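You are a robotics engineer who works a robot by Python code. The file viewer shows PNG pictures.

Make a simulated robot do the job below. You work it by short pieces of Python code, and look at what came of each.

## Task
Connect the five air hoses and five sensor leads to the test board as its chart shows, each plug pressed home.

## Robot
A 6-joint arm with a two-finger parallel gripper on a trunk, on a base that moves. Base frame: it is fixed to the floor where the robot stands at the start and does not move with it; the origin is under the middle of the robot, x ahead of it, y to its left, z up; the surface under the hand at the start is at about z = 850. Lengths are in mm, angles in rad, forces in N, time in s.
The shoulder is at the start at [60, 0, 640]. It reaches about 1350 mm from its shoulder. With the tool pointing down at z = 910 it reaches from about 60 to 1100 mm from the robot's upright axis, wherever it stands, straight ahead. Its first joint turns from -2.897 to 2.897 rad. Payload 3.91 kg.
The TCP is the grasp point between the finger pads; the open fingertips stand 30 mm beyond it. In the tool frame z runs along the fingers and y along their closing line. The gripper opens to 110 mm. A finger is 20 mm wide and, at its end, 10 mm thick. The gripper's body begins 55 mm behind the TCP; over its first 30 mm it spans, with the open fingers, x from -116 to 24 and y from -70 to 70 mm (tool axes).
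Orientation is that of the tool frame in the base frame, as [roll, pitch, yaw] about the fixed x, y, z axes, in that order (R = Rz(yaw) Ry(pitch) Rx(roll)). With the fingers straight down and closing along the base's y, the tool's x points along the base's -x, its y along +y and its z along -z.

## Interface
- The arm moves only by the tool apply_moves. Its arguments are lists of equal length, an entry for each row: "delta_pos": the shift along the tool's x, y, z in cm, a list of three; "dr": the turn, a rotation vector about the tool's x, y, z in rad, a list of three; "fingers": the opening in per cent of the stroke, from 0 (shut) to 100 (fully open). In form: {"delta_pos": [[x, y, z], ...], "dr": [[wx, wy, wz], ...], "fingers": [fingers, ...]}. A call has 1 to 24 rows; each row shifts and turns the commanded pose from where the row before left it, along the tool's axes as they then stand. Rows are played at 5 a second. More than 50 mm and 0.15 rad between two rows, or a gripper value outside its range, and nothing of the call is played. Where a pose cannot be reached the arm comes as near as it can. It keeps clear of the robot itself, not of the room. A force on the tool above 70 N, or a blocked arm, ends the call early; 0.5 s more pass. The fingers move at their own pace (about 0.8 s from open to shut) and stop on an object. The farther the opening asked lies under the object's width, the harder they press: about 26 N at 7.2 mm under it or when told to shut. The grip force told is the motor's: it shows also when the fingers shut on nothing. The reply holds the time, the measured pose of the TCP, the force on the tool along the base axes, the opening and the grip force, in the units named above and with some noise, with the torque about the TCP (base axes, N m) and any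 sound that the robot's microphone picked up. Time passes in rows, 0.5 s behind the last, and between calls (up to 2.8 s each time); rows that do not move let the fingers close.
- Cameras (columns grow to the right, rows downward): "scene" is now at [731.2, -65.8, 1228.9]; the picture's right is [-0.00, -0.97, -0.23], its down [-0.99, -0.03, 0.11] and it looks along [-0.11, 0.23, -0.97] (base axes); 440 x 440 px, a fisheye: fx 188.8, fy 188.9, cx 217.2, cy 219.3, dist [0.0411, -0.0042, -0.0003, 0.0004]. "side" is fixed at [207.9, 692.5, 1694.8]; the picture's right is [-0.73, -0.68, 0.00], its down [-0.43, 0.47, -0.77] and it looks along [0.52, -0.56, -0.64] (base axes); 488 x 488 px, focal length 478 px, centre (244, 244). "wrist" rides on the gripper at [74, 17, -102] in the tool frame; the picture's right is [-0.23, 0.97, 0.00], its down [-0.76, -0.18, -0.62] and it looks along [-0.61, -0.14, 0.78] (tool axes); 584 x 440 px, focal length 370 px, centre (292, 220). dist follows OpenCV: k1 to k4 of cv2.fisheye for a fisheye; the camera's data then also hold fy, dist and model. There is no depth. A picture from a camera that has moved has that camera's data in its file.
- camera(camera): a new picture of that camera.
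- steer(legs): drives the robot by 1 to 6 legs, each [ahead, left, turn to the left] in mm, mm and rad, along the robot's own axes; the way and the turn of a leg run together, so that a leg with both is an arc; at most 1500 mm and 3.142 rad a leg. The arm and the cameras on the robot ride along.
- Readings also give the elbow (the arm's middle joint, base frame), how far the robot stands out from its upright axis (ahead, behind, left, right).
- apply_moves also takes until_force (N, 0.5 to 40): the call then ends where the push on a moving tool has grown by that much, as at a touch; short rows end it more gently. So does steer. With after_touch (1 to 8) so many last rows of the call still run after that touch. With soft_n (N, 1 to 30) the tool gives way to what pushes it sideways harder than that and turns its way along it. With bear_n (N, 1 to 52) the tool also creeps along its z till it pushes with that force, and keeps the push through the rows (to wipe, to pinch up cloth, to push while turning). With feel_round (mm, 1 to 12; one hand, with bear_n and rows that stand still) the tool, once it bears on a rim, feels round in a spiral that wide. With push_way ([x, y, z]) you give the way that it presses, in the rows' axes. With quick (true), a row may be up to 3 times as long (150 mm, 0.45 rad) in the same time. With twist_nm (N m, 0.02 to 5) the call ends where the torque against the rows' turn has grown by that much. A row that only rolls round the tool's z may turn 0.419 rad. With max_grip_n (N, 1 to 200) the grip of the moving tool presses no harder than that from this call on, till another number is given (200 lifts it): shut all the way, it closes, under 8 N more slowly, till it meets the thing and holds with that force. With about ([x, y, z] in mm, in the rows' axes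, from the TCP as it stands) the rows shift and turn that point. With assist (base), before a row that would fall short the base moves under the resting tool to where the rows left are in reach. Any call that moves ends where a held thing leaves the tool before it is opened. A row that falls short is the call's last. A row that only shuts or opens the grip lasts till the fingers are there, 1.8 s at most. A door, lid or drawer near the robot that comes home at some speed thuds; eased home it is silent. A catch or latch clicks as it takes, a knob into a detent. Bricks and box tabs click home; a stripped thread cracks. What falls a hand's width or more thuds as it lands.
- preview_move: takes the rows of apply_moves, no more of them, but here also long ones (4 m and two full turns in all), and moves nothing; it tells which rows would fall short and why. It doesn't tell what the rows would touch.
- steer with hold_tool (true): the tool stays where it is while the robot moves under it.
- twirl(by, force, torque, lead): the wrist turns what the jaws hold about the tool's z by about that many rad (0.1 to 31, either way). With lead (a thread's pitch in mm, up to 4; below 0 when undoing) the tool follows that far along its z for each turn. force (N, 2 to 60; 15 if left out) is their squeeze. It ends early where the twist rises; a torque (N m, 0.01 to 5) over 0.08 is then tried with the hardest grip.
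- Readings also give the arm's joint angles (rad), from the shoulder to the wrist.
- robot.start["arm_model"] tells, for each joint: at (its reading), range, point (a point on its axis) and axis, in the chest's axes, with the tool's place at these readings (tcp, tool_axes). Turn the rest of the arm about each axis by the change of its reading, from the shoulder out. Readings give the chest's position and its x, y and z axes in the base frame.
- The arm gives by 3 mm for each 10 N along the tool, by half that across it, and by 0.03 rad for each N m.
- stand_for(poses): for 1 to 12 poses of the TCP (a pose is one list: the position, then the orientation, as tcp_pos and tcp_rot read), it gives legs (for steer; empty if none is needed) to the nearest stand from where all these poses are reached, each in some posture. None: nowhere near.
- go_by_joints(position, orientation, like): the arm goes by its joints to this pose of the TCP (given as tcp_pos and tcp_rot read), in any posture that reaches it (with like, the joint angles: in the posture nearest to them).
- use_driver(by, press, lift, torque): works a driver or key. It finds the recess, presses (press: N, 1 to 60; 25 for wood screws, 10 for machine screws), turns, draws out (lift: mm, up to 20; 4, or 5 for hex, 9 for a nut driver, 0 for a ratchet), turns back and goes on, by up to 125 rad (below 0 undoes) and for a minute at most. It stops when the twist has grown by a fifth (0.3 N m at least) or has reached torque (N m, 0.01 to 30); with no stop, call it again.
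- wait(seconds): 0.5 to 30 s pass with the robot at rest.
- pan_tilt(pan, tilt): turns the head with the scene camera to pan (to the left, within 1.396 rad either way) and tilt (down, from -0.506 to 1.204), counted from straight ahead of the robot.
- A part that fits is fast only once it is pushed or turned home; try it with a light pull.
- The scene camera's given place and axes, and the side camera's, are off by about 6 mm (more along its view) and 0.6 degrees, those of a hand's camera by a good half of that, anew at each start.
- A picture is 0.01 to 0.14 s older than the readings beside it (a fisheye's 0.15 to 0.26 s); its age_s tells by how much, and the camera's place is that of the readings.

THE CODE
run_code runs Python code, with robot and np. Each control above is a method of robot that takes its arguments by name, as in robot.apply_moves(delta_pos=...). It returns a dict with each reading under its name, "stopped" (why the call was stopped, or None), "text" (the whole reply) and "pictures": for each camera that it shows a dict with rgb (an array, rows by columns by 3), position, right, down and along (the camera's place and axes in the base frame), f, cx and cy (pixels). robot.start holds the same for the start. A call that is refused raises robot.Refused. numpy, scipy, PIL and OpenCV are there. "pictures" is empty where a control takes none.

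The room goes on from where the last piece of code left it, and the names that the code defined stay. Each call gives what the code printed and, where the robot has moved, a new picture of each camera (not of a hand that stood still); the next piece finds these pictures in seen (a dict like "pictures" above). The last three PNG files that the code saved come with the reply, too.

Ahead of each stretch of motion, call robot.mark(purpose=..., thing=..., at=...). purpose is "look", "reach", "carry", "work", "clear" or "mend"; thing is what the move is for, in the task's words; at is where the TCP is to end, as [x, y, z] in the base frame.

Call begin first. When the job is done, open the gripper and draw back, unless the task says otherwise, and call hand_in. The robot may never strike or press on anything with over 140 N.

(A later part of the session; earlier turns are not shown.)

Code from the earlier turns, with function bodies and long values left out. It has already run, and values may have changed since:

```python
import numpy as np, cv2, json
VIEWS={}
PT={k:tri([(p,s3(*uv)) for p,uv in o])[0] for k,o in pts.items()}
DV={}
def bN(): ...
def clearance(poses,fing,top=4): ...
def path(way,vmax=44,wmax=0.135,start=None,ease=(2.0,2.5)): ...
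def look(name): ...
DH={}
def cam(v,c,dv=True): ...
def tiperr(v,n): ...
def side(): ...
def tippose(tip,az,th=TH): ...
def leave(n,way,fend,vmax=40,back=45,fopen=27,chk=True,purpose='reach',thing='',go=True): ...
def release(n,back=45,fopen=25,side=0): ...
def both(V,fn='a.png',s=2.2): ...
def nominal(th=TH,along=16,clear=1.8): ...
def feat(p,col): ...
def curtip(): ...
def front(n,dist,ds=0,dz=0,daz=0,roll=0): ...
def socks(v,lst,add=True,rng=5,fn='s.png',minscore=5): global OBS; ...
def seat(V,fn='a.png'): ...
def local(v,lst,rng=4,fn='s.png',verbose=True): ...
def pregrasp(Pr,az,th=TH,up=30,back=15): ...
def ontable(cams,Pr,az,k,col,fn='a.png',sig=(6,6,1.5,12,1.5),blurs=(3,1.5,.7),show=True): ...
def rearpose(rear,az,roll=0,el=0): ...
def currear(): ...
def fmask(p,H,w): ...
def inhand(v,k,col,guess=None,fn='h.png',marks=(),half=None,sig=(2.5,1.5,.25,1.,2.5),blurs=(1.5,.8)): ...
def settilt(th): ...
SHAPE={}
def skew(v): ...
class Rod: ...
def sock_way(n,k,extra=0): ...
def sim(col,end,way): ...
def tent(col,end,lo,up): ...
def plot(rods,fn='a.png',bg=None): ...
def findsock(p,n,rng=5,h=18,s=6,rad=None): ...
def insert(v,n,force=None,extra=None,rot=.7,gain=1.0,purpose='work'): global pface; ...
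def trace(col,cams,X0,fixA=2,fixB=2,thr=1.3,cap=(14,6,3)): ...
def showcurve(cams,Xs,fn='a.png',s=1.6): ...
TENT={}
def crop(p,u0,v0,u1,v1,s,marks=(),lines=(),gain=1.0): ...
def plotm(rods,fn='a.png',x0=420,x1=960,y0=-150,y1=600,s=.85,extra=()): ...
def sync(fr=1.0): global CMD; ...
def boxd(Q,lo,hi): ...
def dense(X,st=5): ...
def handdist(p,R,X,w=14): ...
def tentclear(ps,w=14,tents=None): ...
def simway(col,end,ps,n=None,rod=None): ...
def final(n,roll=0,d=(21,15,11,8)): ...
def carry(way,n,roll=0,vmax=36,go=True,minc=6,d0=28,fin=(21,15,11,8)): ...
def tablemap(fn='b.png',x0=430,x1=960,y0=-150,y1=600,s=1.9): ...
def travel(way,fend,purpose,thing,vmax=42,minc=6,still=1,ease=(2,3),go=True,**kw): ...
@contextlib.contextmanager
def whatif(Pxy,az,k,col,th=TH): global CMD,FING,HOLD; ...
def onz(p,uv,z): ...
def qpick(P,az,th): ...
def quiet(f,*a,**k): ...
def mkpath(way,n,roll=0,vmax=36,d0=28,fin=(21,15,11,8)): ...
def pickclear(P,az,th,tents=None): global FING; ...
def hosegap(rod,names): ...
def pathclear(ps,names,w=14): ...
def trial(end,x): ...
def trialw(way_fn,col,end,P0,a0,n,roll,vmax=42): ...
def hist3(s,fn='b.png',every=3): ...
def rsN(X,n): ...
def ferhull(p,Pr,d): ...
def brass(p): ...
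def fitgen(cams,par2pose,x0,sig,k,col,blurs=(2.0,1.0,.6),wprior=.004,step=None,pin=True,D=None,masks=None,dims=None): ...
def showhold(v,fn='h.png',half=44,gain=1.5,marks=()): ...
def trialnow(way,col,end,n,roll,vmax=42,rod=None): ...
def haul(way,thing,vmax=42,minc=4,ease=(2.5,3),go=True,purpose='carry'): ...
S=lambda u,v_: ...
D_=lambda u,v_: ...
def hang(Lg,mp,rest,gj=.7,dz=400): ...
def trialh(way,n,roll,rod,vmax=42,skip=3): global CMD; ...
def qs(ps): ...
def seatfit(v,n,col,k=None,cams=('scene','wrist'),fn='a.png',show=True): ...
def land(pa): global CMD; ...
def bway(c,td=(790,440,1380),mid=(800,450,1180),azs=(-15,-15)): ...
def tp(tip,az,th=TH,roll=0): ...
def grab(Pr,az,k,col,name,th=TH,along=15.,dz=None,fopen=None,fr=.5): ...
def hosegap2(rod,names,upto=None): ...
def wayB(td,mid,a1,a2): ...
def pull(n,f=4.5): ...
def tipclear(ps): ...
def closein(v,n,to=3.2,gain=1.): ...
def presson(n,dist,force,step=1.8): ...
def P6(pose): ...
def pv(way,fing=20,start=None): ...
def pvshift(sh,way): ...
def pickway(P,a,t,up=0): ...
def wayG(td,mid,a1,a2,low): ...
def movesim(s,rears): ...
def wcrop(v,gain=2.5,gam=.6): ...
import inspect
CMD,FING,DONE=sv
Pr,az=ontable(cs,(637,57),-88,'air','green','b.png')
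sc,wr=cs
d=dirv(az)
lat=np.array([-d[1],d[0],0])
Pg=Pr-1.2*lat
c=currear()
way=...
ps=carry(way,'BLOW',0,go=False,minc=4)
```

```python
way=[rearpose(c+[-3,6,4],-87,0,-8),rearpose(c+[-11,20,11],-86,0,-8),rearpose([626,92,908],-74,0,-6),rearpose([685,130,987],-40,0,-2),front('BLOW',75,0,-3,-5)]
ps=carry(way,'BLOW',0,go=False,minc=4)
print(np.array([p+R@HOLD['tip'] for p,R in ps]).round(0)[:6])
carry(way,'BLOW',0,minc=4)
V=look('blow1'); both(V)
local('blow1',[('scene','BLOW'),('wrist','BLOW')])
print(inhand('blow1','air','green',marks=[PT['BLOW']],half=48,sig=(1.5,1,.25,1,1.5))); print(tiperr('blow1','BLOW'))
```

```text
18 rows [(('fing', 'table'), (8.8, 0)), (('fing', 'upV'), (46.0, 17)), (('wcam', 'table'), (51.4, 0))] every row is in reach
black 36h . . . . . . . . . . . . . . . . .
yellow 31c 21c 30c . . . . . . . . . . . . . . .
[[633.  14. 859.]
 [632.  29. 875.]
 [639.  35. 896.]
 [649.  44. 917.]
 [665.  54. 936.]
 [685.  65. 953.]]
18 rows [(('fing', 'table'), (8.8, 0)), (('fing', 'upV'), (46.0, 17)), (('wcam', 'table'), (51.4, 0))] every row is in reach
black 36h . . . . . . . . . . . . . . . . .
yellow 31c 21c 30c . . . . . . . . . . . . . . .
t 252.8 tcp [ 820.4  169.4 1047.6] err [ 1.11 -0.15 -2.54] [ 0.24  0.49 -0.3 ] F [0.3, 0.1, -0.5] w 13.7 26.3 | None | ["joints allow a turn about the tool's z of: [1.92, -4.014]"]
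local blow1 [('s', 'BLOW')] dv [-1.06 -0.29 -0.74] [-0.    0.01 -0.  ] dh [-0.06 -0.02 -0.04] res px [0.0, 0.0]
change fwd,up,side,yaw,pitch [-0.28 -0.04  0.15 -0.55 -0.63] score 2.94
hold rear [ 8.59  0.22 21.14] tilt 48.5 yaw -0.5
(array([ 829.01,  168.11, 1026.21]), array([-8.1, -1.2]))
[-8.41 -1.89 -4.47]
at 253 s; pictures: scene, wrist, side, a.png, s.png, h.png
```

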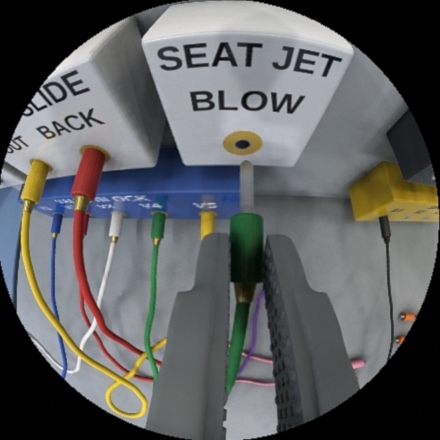

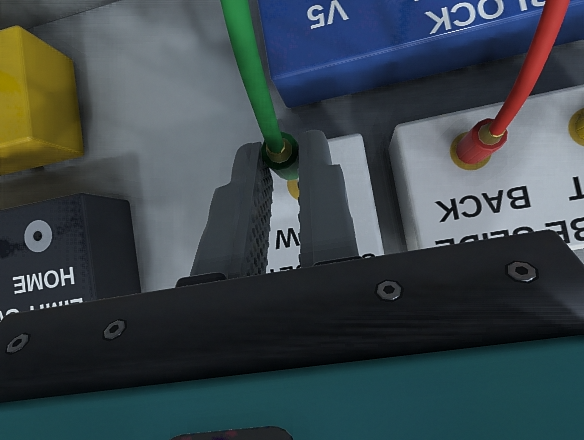

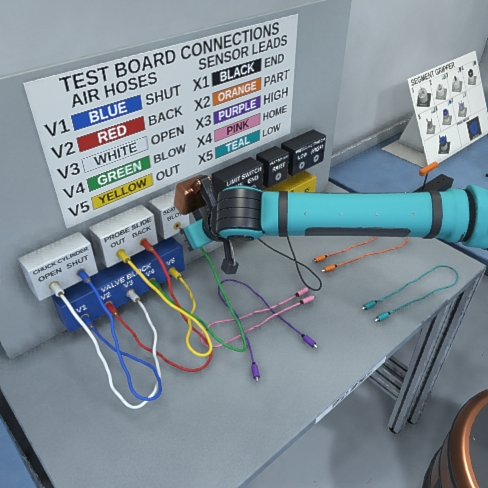

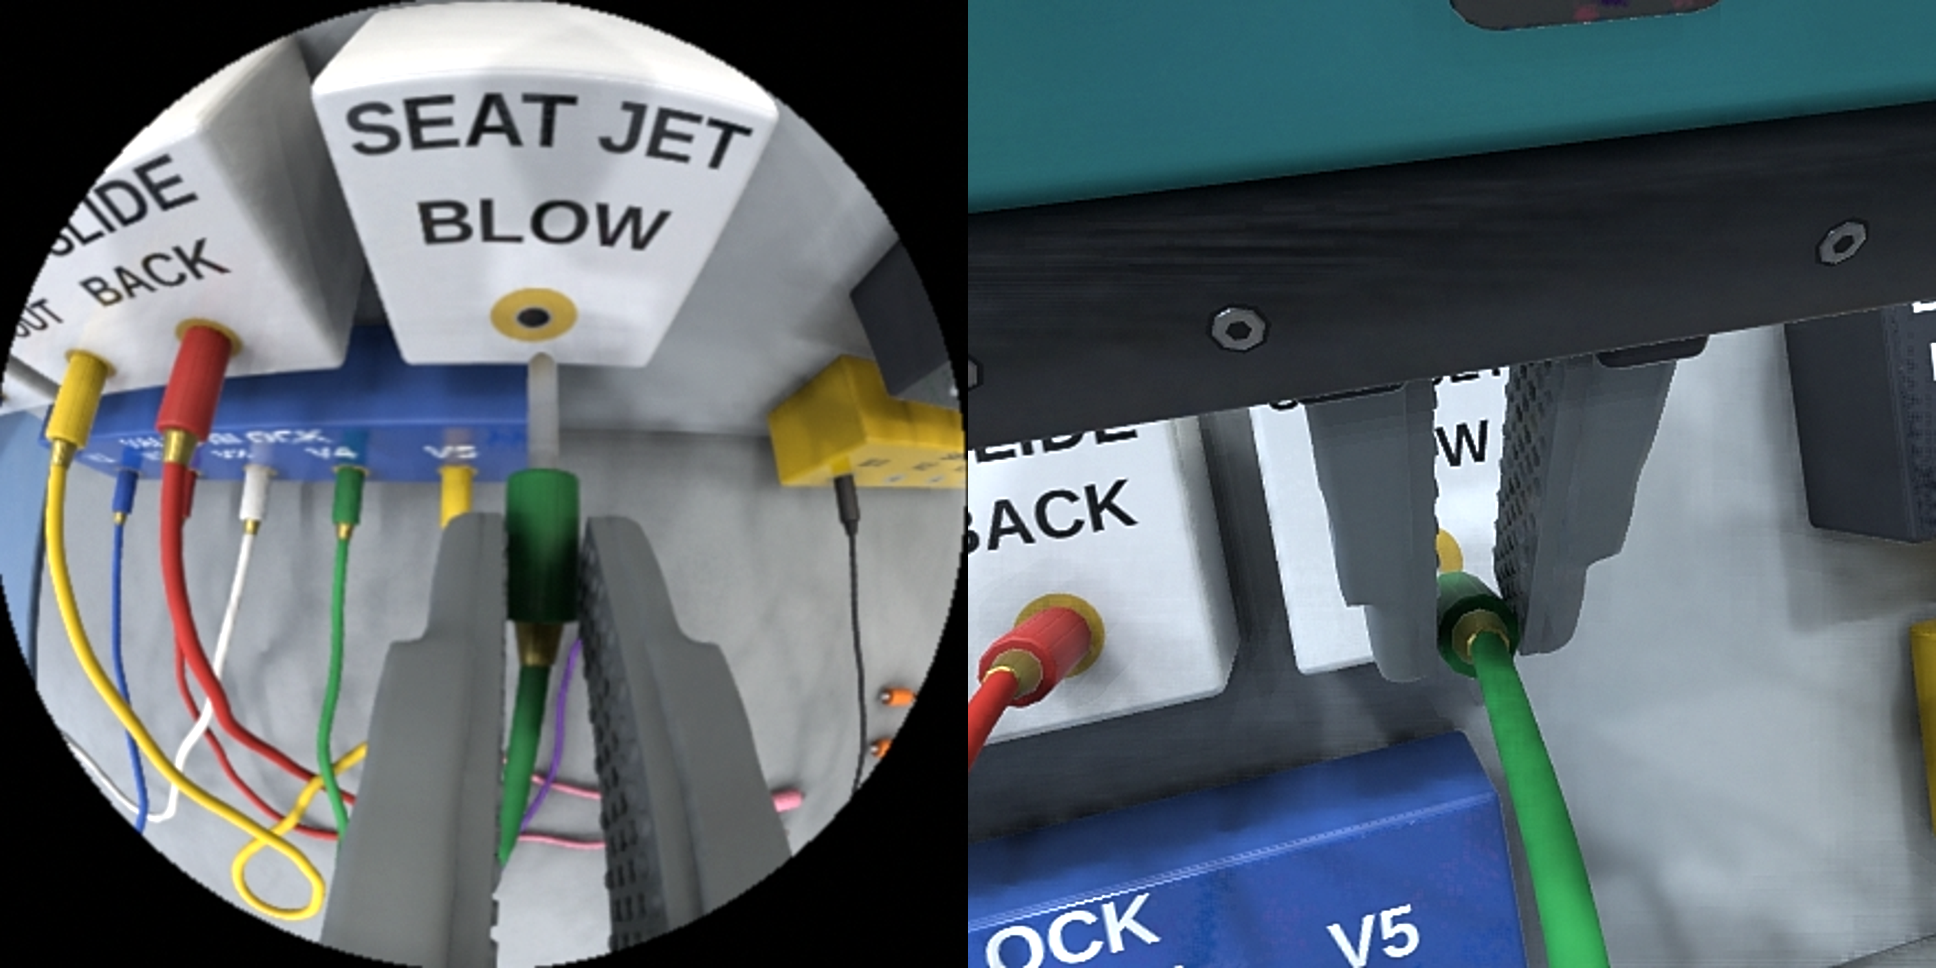

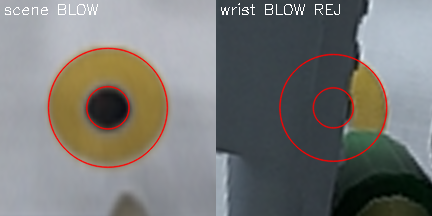

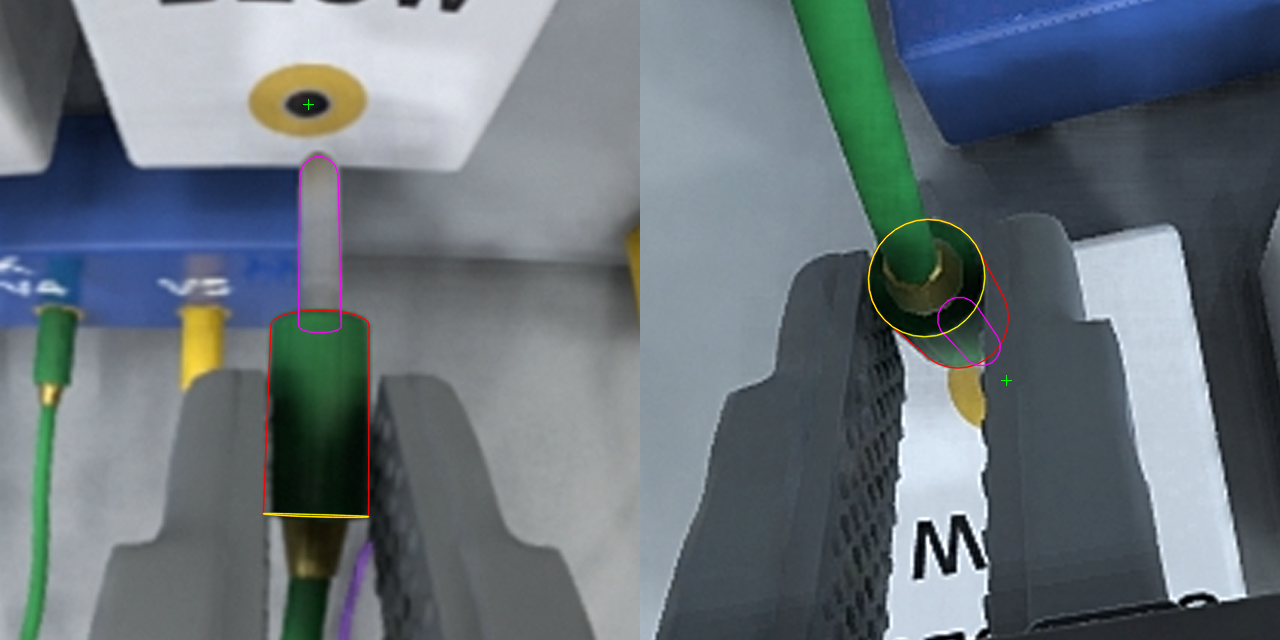

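```python
local('blow1',[('scene','BLOW'),('wrist','HOME')])
print(inhand('blow1','air','green',marks=[PT['BLOW']],half=48,sig=(1.5,1,.25,1,1.))); print(tiperr('blow1','BLOW'))
closein('blow1','BLOW')
V=look('blow2')
local('blow2',[('scene','BLOW'),('wrist','HOME')])
print(inhand('blow2','air','green',marks=[PT['BLOW']],half=48,sig=(1.5,1,.25,1,1.))); print(tiperr('blow2','BLOW'))
```

```text
local blow1 [('s', 'BLOW'), ('w', 'HOME')] dv [-0.83 -0.1  -0.34] [-0.05  0.01  0.06] dh [-0.36 -0.2  -0.22] res px [0.1, 0.2, 0.2, 0.1]
change fwd,up,side,yaw,pitch [-0.31  0.05  0.05 -0.81 -0.21] score 2.95
hold rear [ 8.73  0.17 20.86] tilt 48.7 yaw -0.8
(array([ 828.93,  168.28, 1026.7 ]), array([-8.3, -1.4]))
[-8.53 -1.92 -4.19]
t 253.8 tcp [ 826.5  169.8 1051.8] err [ 0.59 -0.92  0.01] [-0.  0. -0.] F [-0.2, -0.6, 0.1] w 13.7 26.4 | None | ["joints allow a turn about the tool's z of: [1.92, -4.014]"]
local blow2 [('s', 'BLOW'), ('w', 'HOME')] dv [-1.26  0.36 -0.38] [-0.03  0.01  0.05] dh [-0.31 -0.12 -0.17] res px [0.1, 0.2, 0.1, 0.1]
change fwd,up,side,yaw,pitch [ 0.01 -0.01  0.07 -0.72 -0.21] score 2.9
hold rear [ 8.71  0.17 20.85] tilt 48.9 yaw -0.7
(array([ 834.61,  169.14, 1030.89]), array([-8.2, -1.6]))
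[-2.97 -0.35 -0.22]
at 254 s; pictures: scene, wrist, side, s.png, h.png
```

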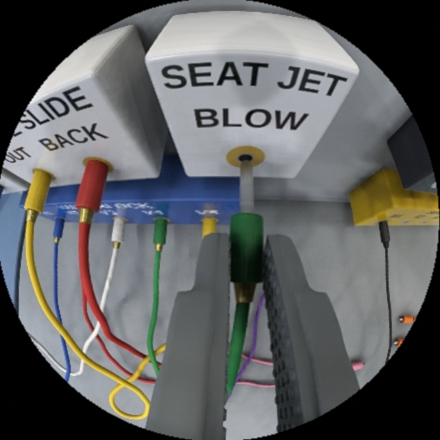

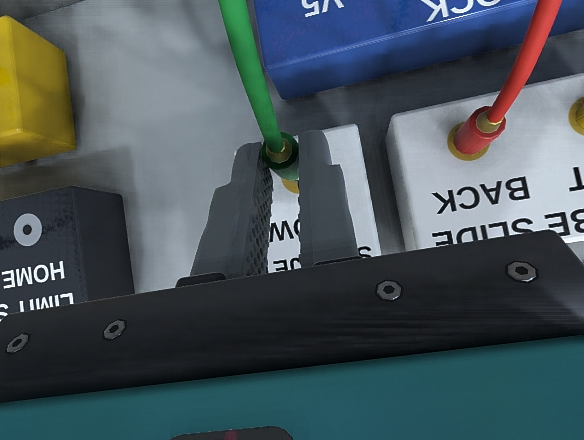

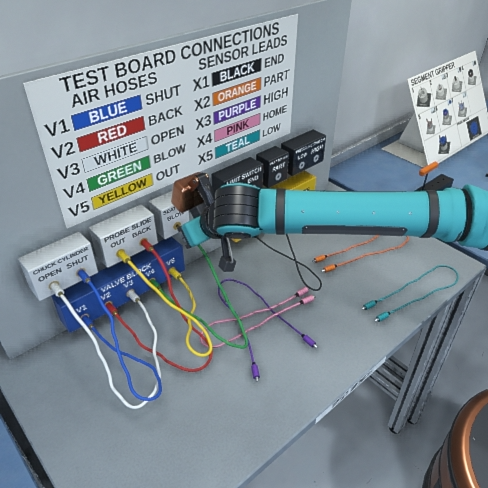

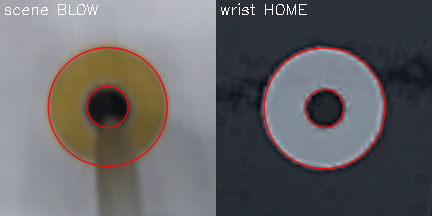

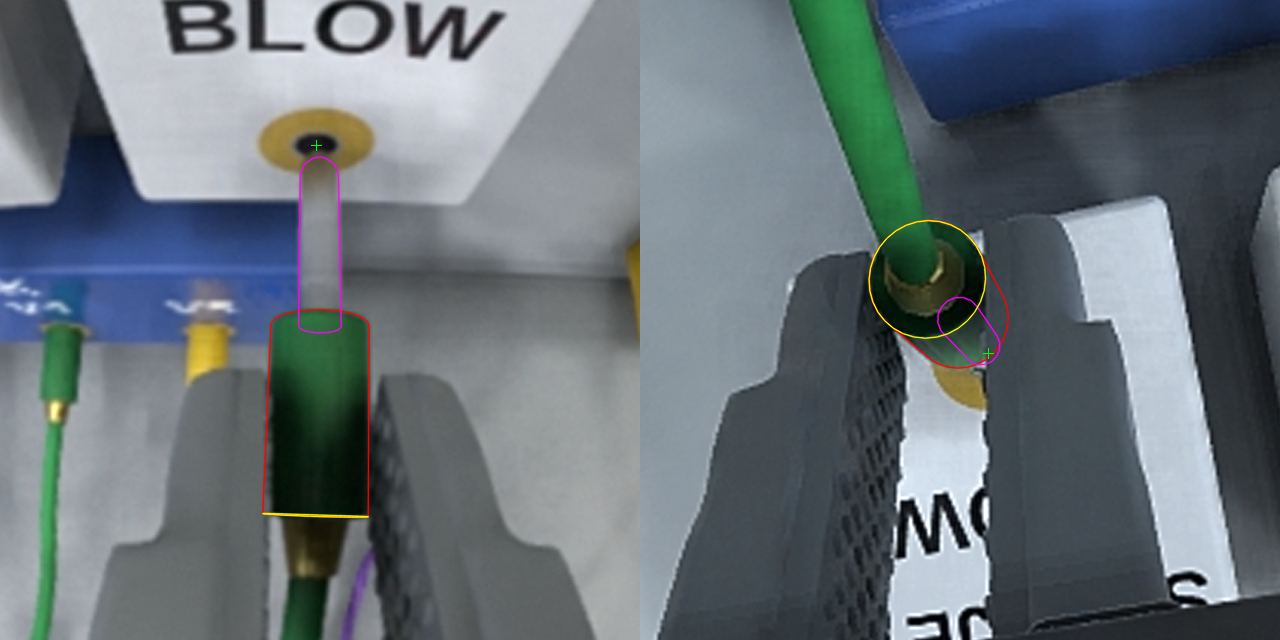

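```python
r,dep=insert('blow2','BLOW',gain=.85,force=19)
if 'snap' in r['text']: pull('BLOW')
V=look('blow3'); seat(V)
```

```text
err [-2.97 -0.3  -0.19] turn [-0.12 -1.1   1.33] 12 rows
t 256.8 tcp [ 856.3  165.5 1050.9] err [-7.86  1.13  0.2 ] [-0.28  0.8  -0.4 ] F [-6.4, -1.8, -2.5] w 13.7 26.1 | stopped in row 12: the force on the tool changed by as much as was asked; the commanded pose now lies on the row's line, as far along as the tool got | ["joints allow a turn about the tool's z of: [1.92, -3.84]", 'heard: snap', "stopped in row 12: the force on the tool changed by as much as was asked; the commanded pose now lies on the row's line, as far along as the tool got"]
depth [27.56  0.26  0.2 ] of 29.5
t 258.6 tcp [ 856.6  165.4 1050.2] err [ 6.66 -0.81 -0.7 ] [-0.   -0.75  0.54] F [0.8, -2.6, -2.3] w 13.7 25.2 | stopped in row 6: the force on the tool changed by as much as was asked; the commanded pose now lies on the row's line, as far along as the tool got | ["joints allow a turn about the tool's z of: [1.92, -3.84]", "stopped in row 6: the force on the tool changed by as much as was asked; the commanded pose now lies on the row's line, as far along as the tool got"]
pull: moved [ 0.31 -0.07 -0.7 ] force along n -6.2 -> 1.1
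at 259 s; pictures: scene, wrist, side, a.png
```

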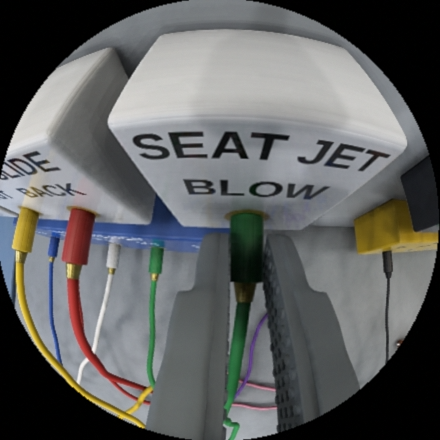

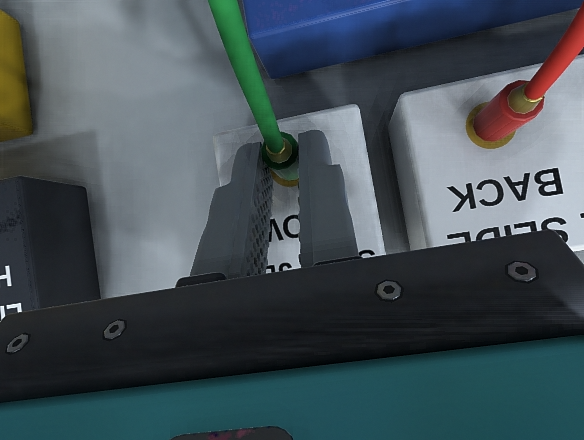

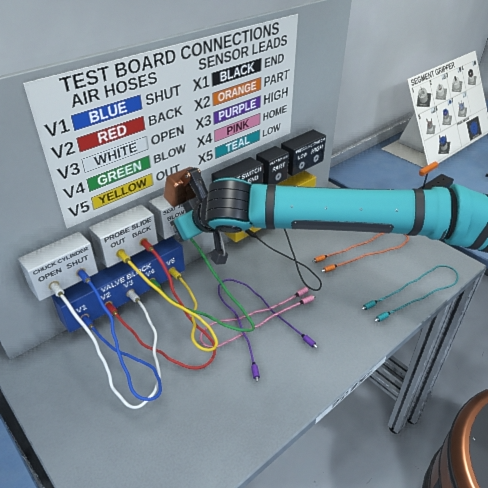

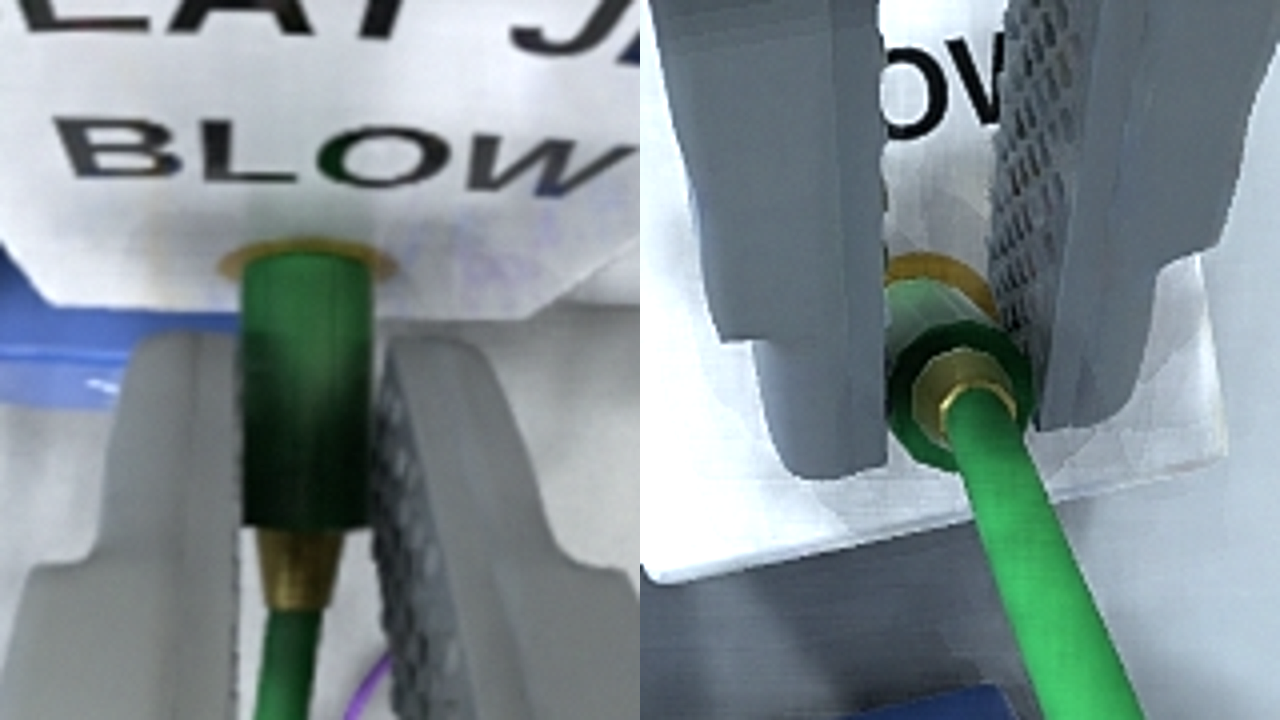

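```python
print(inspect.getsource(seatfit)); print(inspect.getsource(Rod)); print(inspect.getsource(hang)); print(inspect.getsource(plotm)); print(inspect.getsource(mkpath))
tablemap('b.png',380,960,-450,420,1.7)
```

```text
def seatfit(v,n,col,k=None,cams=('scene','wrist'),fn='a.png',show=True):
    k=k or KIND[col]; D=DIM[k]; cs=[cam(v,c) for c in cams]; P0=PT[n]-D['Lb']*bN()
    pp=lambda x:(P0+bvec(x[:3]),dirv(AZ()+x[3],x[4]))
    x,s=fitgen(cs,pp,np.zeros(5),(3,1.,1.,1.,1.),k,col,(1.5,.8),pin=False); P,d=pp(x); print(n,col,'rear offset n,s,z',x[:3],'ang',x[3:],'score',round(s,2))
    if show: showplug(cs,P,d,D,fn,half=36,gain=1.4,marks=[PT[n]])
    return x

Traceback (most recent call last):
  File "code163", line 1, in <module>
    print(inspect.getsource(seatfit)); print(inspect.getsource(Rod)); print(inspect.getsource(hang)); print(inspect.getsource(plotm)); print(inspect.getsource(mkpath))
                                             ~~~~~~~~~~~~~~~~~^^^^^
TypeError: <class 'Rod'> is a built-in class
at 259 s; pictures: none, as the robot has not moved
```

```python
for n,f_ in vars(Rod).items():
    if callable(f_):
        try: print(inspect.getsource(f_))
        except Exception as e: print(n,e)
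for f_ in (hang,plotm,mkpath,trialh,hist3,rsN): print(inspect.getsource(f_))
local('blow3',[('wrist','HOME')]) if False else None
DV['blow3']=DV['blow2']; DH['blow3']=DH['blow2']
seatfit('blow3','BLOW','green')
tablemap('b.png',380,960,-450,420,1.7)
```

```text
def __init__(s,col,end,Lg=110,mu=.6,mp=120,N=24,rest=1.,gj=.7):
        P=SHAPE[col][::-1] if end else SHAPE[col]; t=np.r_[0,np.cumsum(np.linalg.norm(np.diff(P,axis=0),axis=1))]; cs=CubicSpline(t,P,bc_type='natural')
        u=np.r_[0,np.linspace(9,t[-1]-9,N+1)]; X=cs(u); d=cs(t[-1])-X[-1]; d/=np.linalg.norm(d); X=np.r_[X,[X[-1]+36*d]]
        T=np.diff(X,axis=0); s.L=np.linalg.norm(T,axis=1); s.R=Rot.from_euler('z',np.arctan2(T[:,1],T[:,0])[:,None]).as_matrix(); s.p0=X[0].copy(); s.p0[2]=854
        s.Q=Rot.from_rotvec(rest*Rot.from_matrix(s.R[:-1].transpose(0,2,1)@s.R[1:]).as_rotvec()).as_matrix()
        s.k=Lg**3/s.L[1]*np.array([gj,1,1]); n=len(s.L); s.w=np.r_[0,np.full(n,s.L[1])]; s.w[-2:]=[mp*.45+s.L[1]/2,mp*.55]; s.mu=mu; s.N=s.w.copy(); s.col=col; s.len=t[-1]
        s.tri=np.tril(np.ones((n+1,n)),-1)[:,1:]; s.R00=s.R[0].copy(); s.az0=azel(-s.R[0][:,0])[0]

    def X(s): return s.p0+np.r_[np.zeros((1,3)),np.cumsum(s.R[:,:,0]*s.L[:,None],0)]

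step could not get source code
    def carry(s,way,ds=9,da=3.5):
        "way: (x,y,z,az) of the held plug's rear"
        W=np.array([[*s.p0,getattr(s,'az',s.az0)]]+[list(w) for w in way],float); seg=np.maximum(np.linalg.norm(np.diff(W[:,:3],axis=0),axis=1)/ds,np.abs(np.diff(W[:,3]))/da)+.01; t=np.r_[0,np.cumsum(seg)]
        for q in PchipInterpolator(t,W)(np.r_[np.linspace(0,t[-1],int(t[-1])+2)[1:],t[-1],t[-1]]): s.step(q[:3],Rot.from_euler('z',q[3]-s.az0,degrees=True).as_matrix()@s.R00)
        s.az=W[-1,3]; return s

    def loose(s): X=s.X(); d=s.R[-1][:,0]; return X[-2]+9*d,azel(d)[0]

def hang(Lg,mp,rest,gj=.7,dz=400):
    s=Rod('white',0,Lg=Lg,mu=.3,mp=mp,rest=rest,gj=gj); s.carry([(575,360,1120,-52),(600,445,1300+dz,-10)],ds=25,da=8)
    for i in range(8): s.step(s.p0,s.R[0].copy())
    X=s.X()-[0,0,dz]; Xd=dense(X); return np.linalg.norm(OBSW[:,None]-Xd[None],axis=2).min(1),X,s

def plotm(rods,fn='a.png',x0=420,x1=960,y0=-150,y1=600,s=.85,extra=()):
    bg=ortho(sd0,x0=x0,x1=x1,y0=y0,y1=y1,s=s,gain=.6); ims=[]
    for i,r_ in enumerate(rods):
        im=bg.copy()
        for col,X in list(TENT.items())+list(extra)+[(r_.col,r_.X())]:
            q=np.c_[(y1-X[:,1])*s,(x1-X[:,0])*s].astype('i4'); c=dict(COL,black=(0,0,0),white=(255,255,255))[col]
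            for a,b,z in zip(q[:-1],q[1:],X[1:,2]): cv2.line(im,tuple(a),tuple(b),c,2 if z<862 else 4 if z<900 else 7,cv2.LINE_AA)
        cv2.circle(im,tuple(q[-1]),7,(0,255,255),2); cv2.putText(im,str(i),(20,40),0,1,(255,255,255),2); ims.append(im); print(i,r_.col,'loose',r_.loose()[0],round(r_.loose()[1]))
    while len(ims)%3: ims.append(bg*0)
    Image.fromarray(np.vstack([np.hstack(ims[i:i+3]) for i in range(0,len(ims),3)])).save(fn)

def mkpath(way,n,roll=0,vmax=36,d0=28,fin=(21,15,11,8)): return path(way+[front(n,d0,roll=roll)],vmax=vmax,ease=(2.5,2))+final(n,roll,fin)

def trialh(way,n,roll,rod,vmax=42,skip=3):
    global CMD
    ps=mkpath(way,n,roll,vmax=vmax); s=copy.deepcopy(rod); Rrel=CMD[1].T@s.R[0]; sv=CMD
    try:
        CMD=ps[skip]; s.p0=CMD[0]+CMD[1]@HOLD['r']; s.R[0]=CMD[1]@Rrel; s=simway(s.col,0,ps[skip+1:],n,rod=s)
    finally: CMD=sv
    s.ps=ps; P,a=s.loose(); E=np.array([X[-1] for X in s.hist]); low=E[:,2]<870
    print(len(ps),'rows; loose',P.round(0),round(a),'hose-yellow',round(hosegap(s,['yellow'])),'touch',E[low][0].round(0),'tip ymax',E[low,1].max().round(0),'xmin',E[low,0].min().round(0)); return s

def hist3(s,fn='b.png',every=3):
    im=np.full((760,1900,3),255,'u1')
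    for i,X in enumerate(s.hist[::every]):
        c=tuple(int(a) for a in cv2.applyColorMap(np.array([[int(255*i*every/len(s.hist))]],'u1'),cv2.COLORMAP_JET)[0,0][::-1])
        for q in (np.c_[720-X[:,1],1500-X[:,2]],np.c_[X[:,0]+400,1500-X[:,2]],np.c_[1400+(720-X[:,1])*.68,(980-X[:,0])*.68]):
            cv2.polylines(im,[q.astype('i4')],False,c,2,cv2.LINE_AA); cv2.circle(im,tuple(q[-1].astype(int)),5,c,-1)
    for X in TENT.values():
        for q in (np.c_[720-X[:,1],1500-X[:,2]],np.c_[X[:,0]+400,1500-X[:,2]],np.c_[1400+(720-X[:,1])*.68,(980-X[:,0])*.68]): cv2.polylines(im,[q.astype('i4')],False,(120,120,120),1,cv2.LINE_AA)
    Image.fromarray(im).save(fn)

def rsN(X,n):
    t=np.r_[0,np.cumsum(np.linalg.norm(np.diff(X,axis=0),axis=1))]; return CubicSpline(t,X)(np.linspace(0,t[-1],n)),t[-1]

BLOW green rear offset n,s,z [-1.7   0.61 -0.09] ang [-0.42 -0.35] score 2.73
at 259 s; pictures: a.png, b.png
```

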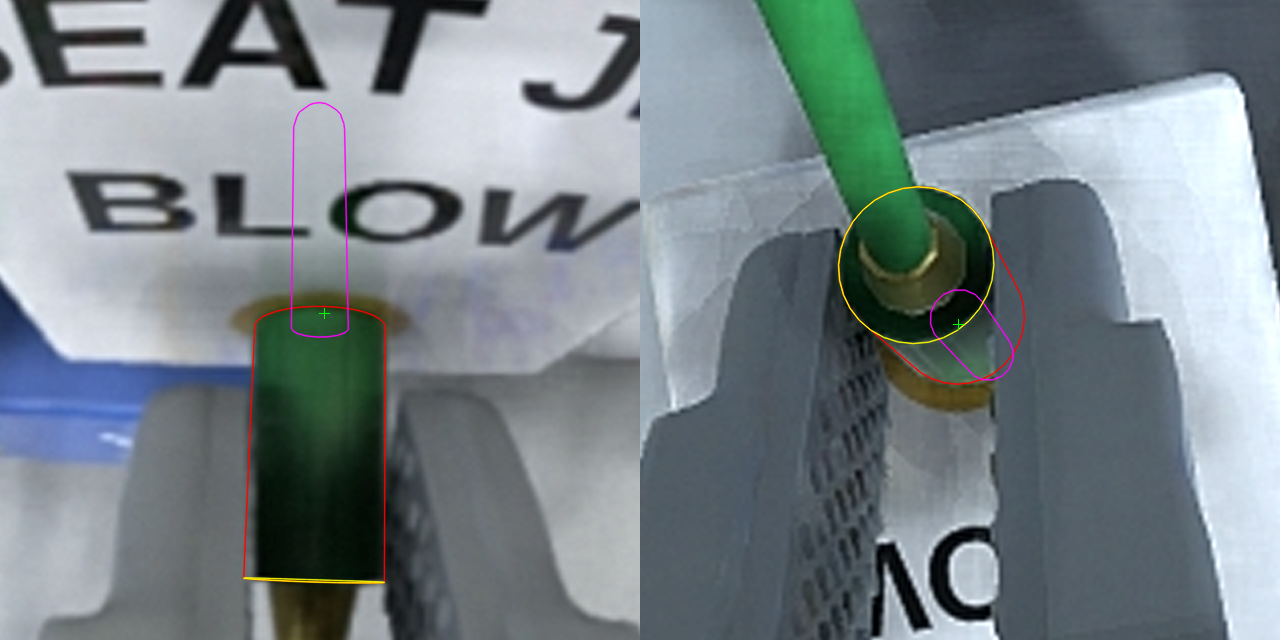

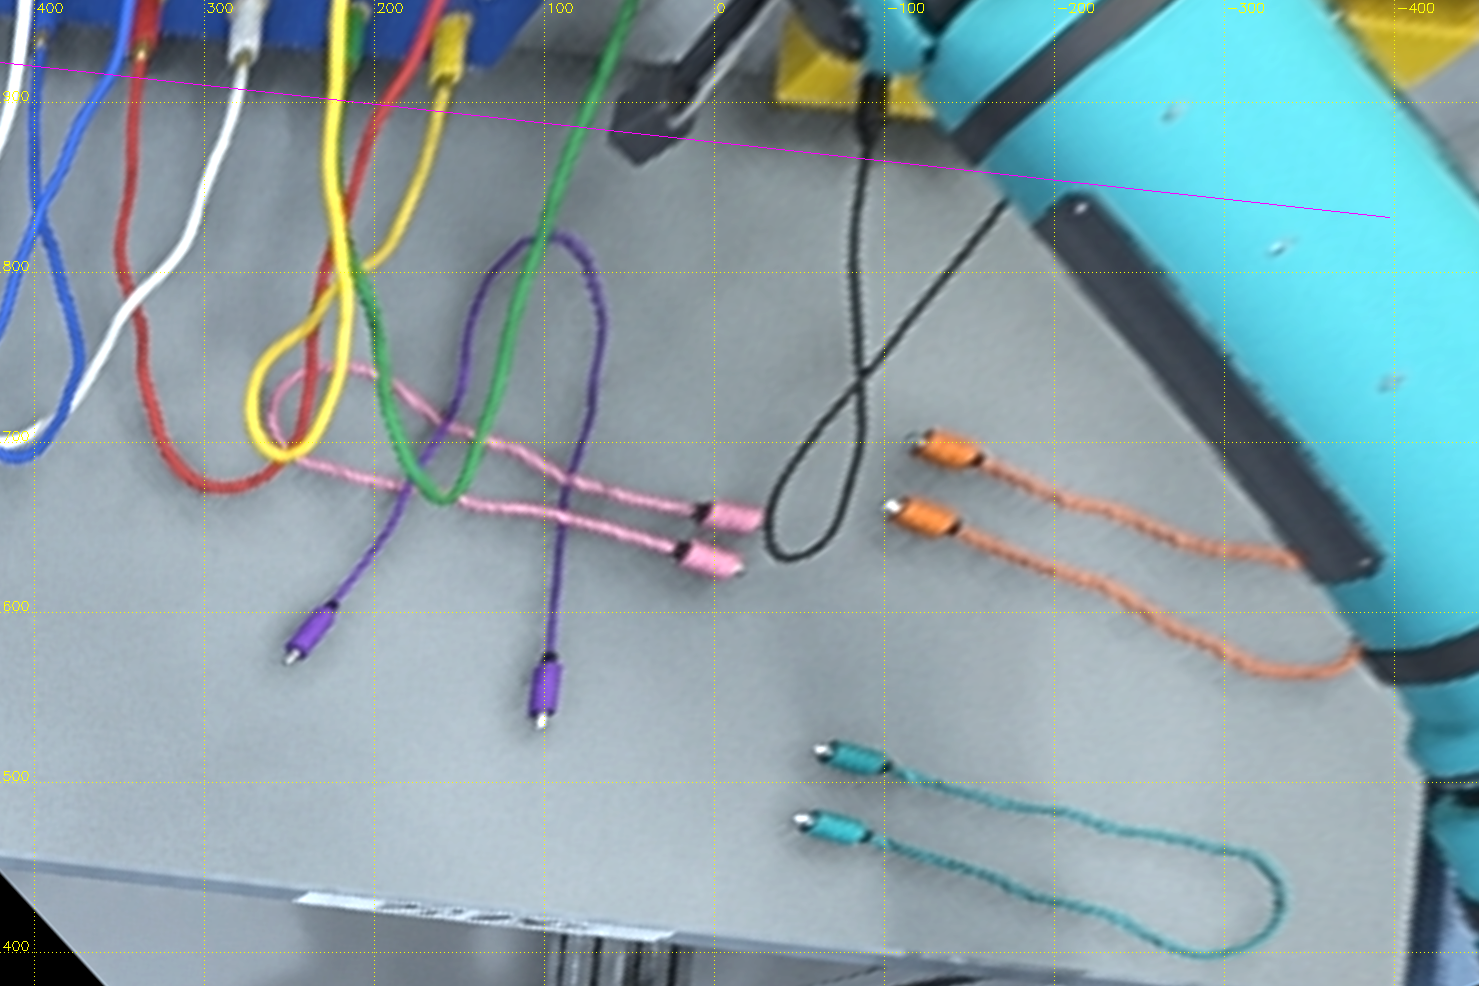

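```python
seatfit('blow3','BACK','red',show=False); seatfit('blow3','OUT','yellow',show=False,cams=('scene',))
print(PT['BLOW'],PT['BACK'])
cs=[cam('blow3','scene'),cam('blow3','wrist'),side()]
X0=np.array([PT['V4']-27*bN(),PT['V4']-55*bN(),[800,245,912],[750,235,915],[700,215,905],[660,200,900],[645,185,905],[665,170,925],[705,172,955],[750,175,985],[795,172,1010],PT['BLOW']-55*bN()-[0,0,3],PT['BLOW']-27*bN()],float)
X,L=rsN(X0,25); print(L)
X=trace('green',cs,X); print(X[::2].round(0).tolist()); showcurve(cs,[X])
```

```text
BACK red rear offset n,s,z [-1.52  0.14 -0.51] ang [0.83 0.5 ] score 4.03
OUT yellow rear offset n,s,z [-1.25 -0.21 -0.04] ang [-0.29  1.06] score 2.24
[ 894.    161.   1029.54] [ 903.6   247.29 1029.53]
511.21873476914703
[[876.0, 247.0, 910.0], [834.0, 252.0, 912.0], [791.0, 252.0, 917.0], [751.0, 237.0, 912.0], [717.0, 217.0, 893.0], [685.0, 196.0, 876.0], [660.0, 172.0, 888.0], [689.0, 172.0, 923.0], [722.0, 177.0, 948.0], [751.0, 178.0, 979.0], [787.0, 176.0, 1003.0], [826.0, 170.0, 1021.0], [867.0, 164.0, 1030.0]]
at 259 s; pictures: none, as the robot has not moved
```

```python
TENT['green']=X
print(SHAPE['orange'][[0,1,-2,-1]].round(0)); print(SHAPE['teal'][[0,1,-2,-1]].round(0)); print(SHAPE['black'][[0,1,-2,-1]].round(0))
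import time; t0=time.time()
T=[tent('orange',e,'X2','PART') for e in (0,1)]+[tent('black',e,'X1','END') for e in (0,1)]
for s in T: print(s.X()[::3].round(0).tolist())
sd0=side()
plotm(T,'c.png',x0=380,x1=960,y0=-450,y1=300); print(time.time()-t0)
```

```text
[[ 693. -157.  854.]
 [ 672. -204.  854.]
 [ 627. -204.  854.]
 [ 652. -145.  854.]]
[[ 512. -101.  854.]
 [ 498. -154.  854.]
 [ 454. -146.  854.]
 [ 471.  -91.  854.]]
[[866. 315. 854.]
 [872. 363. 854.]
 [836. 404. 854.]
 [825. 323. 854.]]
[[838.0, -99.0, 910.0], [787.0, -103.0, 907.0], [730.0, -131.0, 901.0], [677.0, -167.0, 899.0], [617.0, -173.0, 908.0], [633.0, -132.0, 936.0], [691.0, -139.0, 962.0], [746.0, -145.0, 994.0], [802.0, -147.0, 1023.0]]
[[838.0, -99.0, 910.0], [787.0, -97.0, 905.0], [726.0, -110.0, 893.0], [667.0, -130.0, 878.0], [629.0, -178.0, 870.0], [667.0, -201.0, 903.0], [708.0, -172.0, 942.0], [751.0, -157.0, 986.0], [803.0, -148.0, 1022.0]]
[[844.0, -42.0, 910.0], [792.0, -35.0, 905.0], [728.0, -26.0, 892.0], [665.0, -37.0, 881.0], [621.0, -83.0, 880.0], [658.0, -109.0, 911.0], [708.0, -85.0, 947.0], [757.0, -68.0, 987.0], [812.0, -61.0, 1022.0]]
[[844.0, -42.0, 910.0], [792.0, -43.0, 905.0], [727.0, -53.0, 897.0], [662.0, -51.0, 894.0], [611.0, -14.0, 903.0], [653.0, 10.0, 930.0], [706.0, -16.0, 959.0], [756.0, -42.0, 993.0], [812.0, -58.0, 1023.0]]
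0 orange loose [ 831.91 -149.36 1028.51] -6
1 orange loose [ 832.06 -149.52 1028.4 ] -6
2 black loose [ 841.58  -62.99 1028.39] -6
3 black loose [ 841.53  -62.61 1028.47] -7
4.982154607772827
at 259 s; pictures: c.png
```

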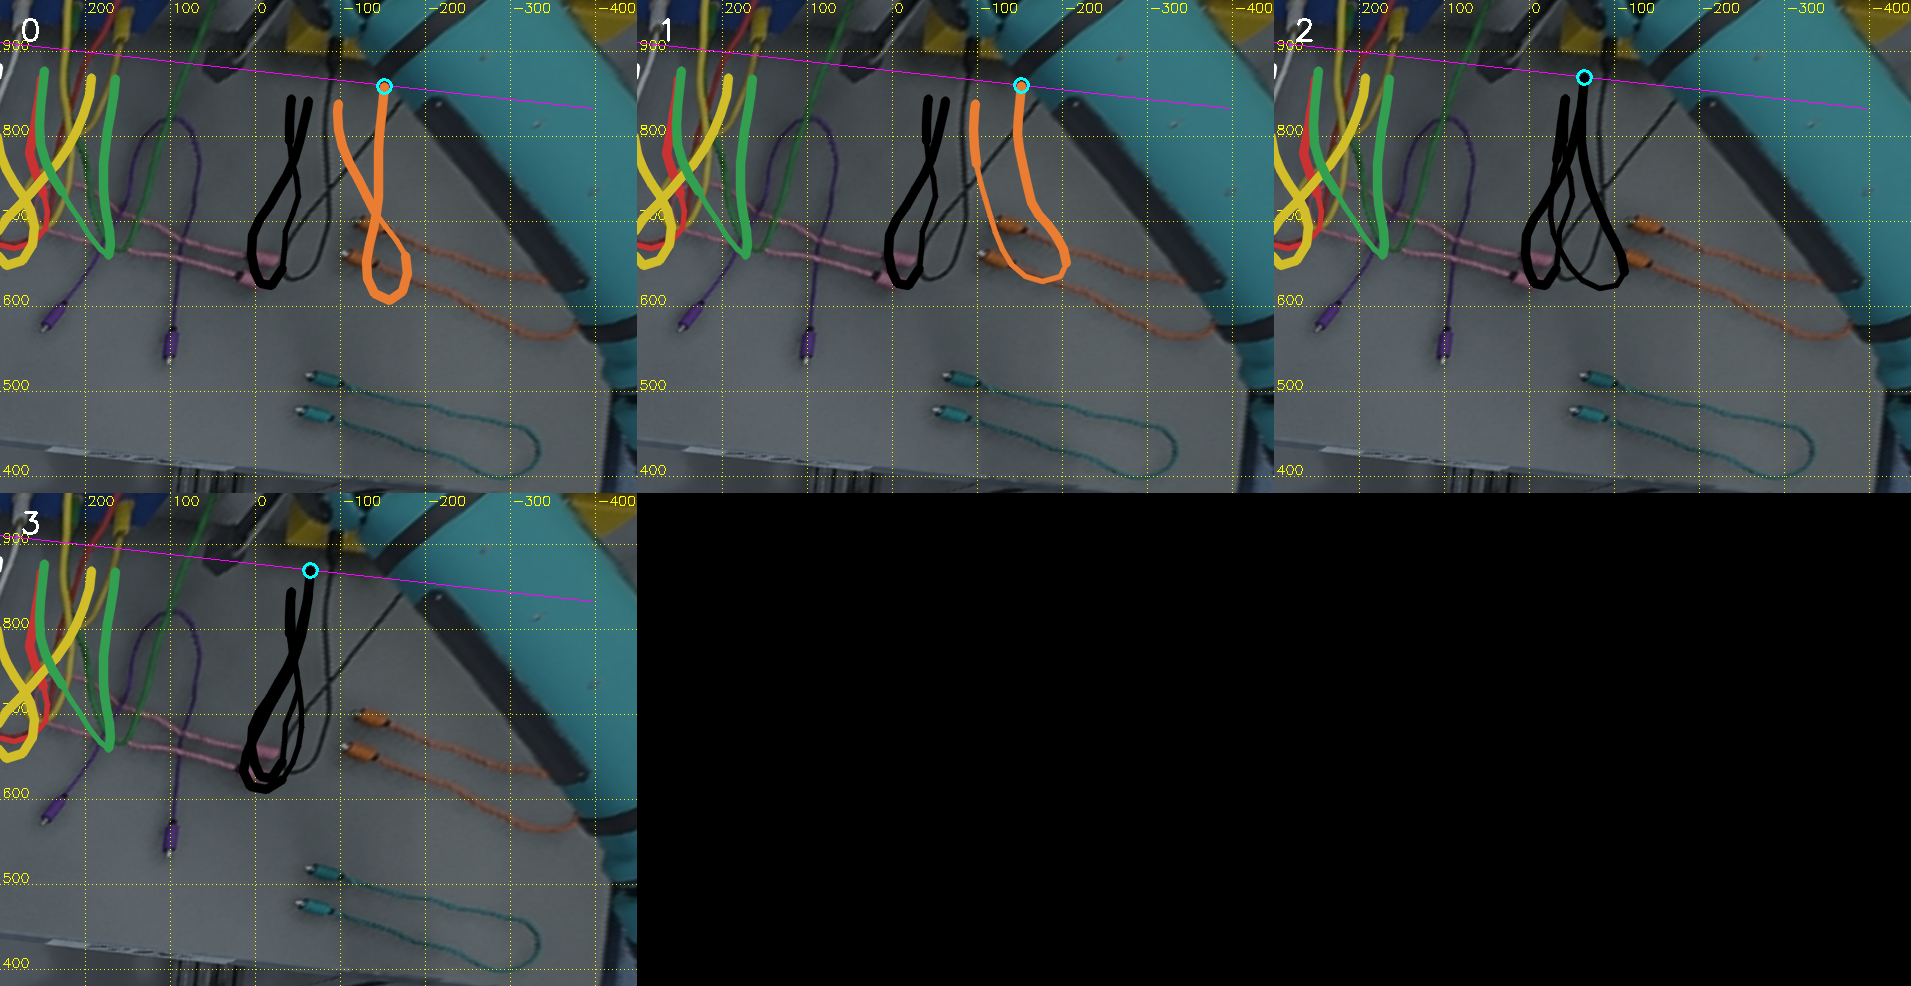

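```python
DONE.append('BLOW') if 'BLOW' not in DONE else None
def wayO(c): return [rearpose(c+[3,-2,12],62),rearpose([730,-150,892],35,10),front('X2',62,-8,3,10,27)]
with whatif((693,-157),64,'sen','orange',48):
    for ro in (20,25,30,35):
        ps=[front('X2',a,roll=ro) for a in (30,8,-9.5)]; print(ro,clearance(ps,12,4)); tentclear(ps)
    ps=mkpath(wayO(currear()),'X2',30); print(len(ps),clearance(ps,12,4)); tentclear(ps)
    s=simway('orange',0,ps,'X2'); print(s.loose())
    pg=CMD; print(qpick((693,-157),64,48)); tentclear([pg],25)
plotm([s],'c.png',x0=380,x1=960,y0=-450,y1=300)
sv=(CMD,FING)
pS,RS=CMD; w0=(pS-45*RS[:,2]-6*bN(),RS); FING=25
tentclear([(pS+(w0[0]-pS)*a,RS) for a in (0,.15,.55,1.)],27)
CMD=w0
pre=pregrasp((693,-157),64,48,up=28,back=10)
way=[tp((790,90,1095),5,46),tp((735,-60,1070),30,46),tp((700,-160,965),58,48),pre]
ps=path(way,vmax=42,ease=(2,3)); print(len(ps),clearance(ps,25,4)); tentclear(ps,27)
print(qs([(pS,RS)]+ps)[::3].round(2))
CMD,FING=sv
```

```text
20 [(('fing', 'hub'), (5.3, 2)), (('head', 'upX'), (9.5, 2)), (('body', 'END'), (24.7, 2)), (('head', 'END'), (29.5, 2))]
black 5b 3b 3b
25 [(('fing', 'hub'), (5.3, 2)), (('head', 'upX'), (9.7, 2)), (('body', 'END'), (22.9, 2)), (('head', 'hub'), (25.5, 2))]
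black 11b 10b 10b
30 [(('fing', 'hub'), (5.3, 2)), (('head', 'upX'), (10.1, 2)), (('head', 'hub'), (20.0, 2)), (('body', 'END'), (22.4, 2))]
black 18b 17b 17b
35 [(('fing', 'hub'), (5.3, 2)), (('head', 'upX'), (10.2, 2)), (('head', 'hub'), (14.3, 2)), (('body', 'END'), (25.7, 2))]
black 24b 22b 22b
16 [(('fing', 'table'), (13.6, 0)), (('fing', 'hub'), (22.8, 15)), (('head', 'upX'), (27.5, 15)), (('head', 'hub'), (31.5, 15))]
black . . . . . . . . . . 26b 18b 17b 17b 17b 17b
(array([645.84, -53.03, 853.41]), np.float64(77.04949591899026))
(array([-0.  ,  0.08,  0.  ,  1.97,  0.99,  0.93, -1.67]), np.float64(0.5928668258540217))
0 orange loose [645.84 -53.03 853.41] 77
green -3f -4f 8f 25f
14 [(('fing', 'table'), (29.3, 13)), (('fing', 'BLOW'), (39.8, 0)), (('wcam', 'table'), (51.7, 13)), (('fing', 'upV'), (56.2, 0))]
green 37f . . . . . . . . . . . . .
[[-0.62  0.42  1.19 -0.66  0.95  0.96  0.  ]
 [-0.56  0.19  1.38 -0.44  0.88  0.64  0.  ]
 [-0.37  0.02  1.61  0.02  0.71 -0.02  0.  ]
 [-0.11 -0.04  1.77  0.65  0.83 -0.95  0.  ]
 [ 0.02  0.02  1.9   0.92  0.99 -1.54  0.  ]]
at 259 s; pictures: c.png
```

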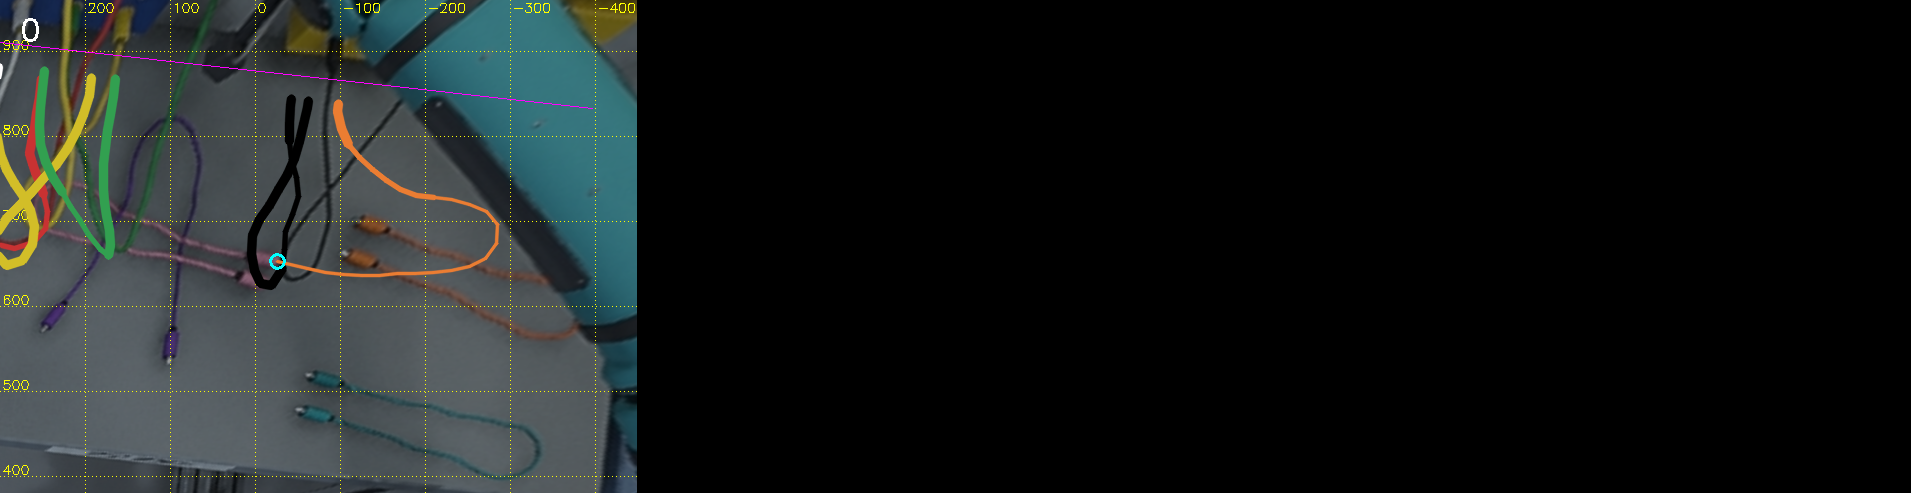

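```python
ways=[lambda c:[rearpose(c+[3,-4,12],62),rearpose([740,-200,905],45,10),front('X2',62,-30,3,15,27)],
 lambda c:[rearpose(c+[3,-4,12],62),rearpose([700,-200,920],10,10),front('X2',70,-20,3,-5,27)],
 lambda c:[rearpose(c+[3,-4,12],64),rearpose([760,-190,905],75,10),front('X2',62,-30,3,35,27)],
 lambda c:[rearpose(c+[0,-4,14],64),rearpose([690,-230,980],50,10),rearpose([740,-200,960],20,20),front('X2',62,-20,10,5,27)],
 lambda c:[rearpose(c+[-3,-4,14],60),rearpose([660,-160,910],10,10),front('X2',90,-10,3,-10,25)],
 lambda c:[rearpose(c+[3,-6,12],64),rearpose([720,-250,900],70,5),rearpose([770,-230,910],50,15),front('X2',62,-30,3,20,27)]]
S_=[]
with whatif((693,-157),64,'sen','orange',48):
    for w in ways:
        ps=mkpath(w(currear()),'X2',30); s=simway('orange',0,ps,'X2'); S_.append(s); print(len(ps),clearance(ps,12,2))
plotm(S_,'c.png',x0=380,x1=960,y0=-450,y1=300)
```

```text
16 [(('fing', 'table'), (13.8, 0)), (('fing', 'hub'), (22.8, 15))]
18 [(('fing', 'table'), (13.8, 0)), (('fing', 'hub'), (22.8, 17))]
19 [(('fing', 'table'), (14.4, 0)), (('body', 'hub'), (18.4, 3))]
18 [(('fing', 'table'), (15.0, 0)), (('fing', 'hub'), (22.8, 17))]
19 [(('fing', 'table'), (12.8, 0)), (('fing', 'hub'), (22.8, 18))]
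19 [(('fing', 'table'), (13.7, 0)), (('head', 'upX'), (22.7, 6))]
0 orange loose [642.07 -60.08 853.41] 80
1 orange loose [669.44 -30.66 853.41] 64
2 orange loose [632.96 -76.13 853.41] 87
3 orange loose [640.16 -59.46 853.41] 80
4 orange loose [702.86 -13.96 853.41] 48
5 orange loose [635.3  -68.09 853.41] 84
at 259 s; pictures: c.png
```

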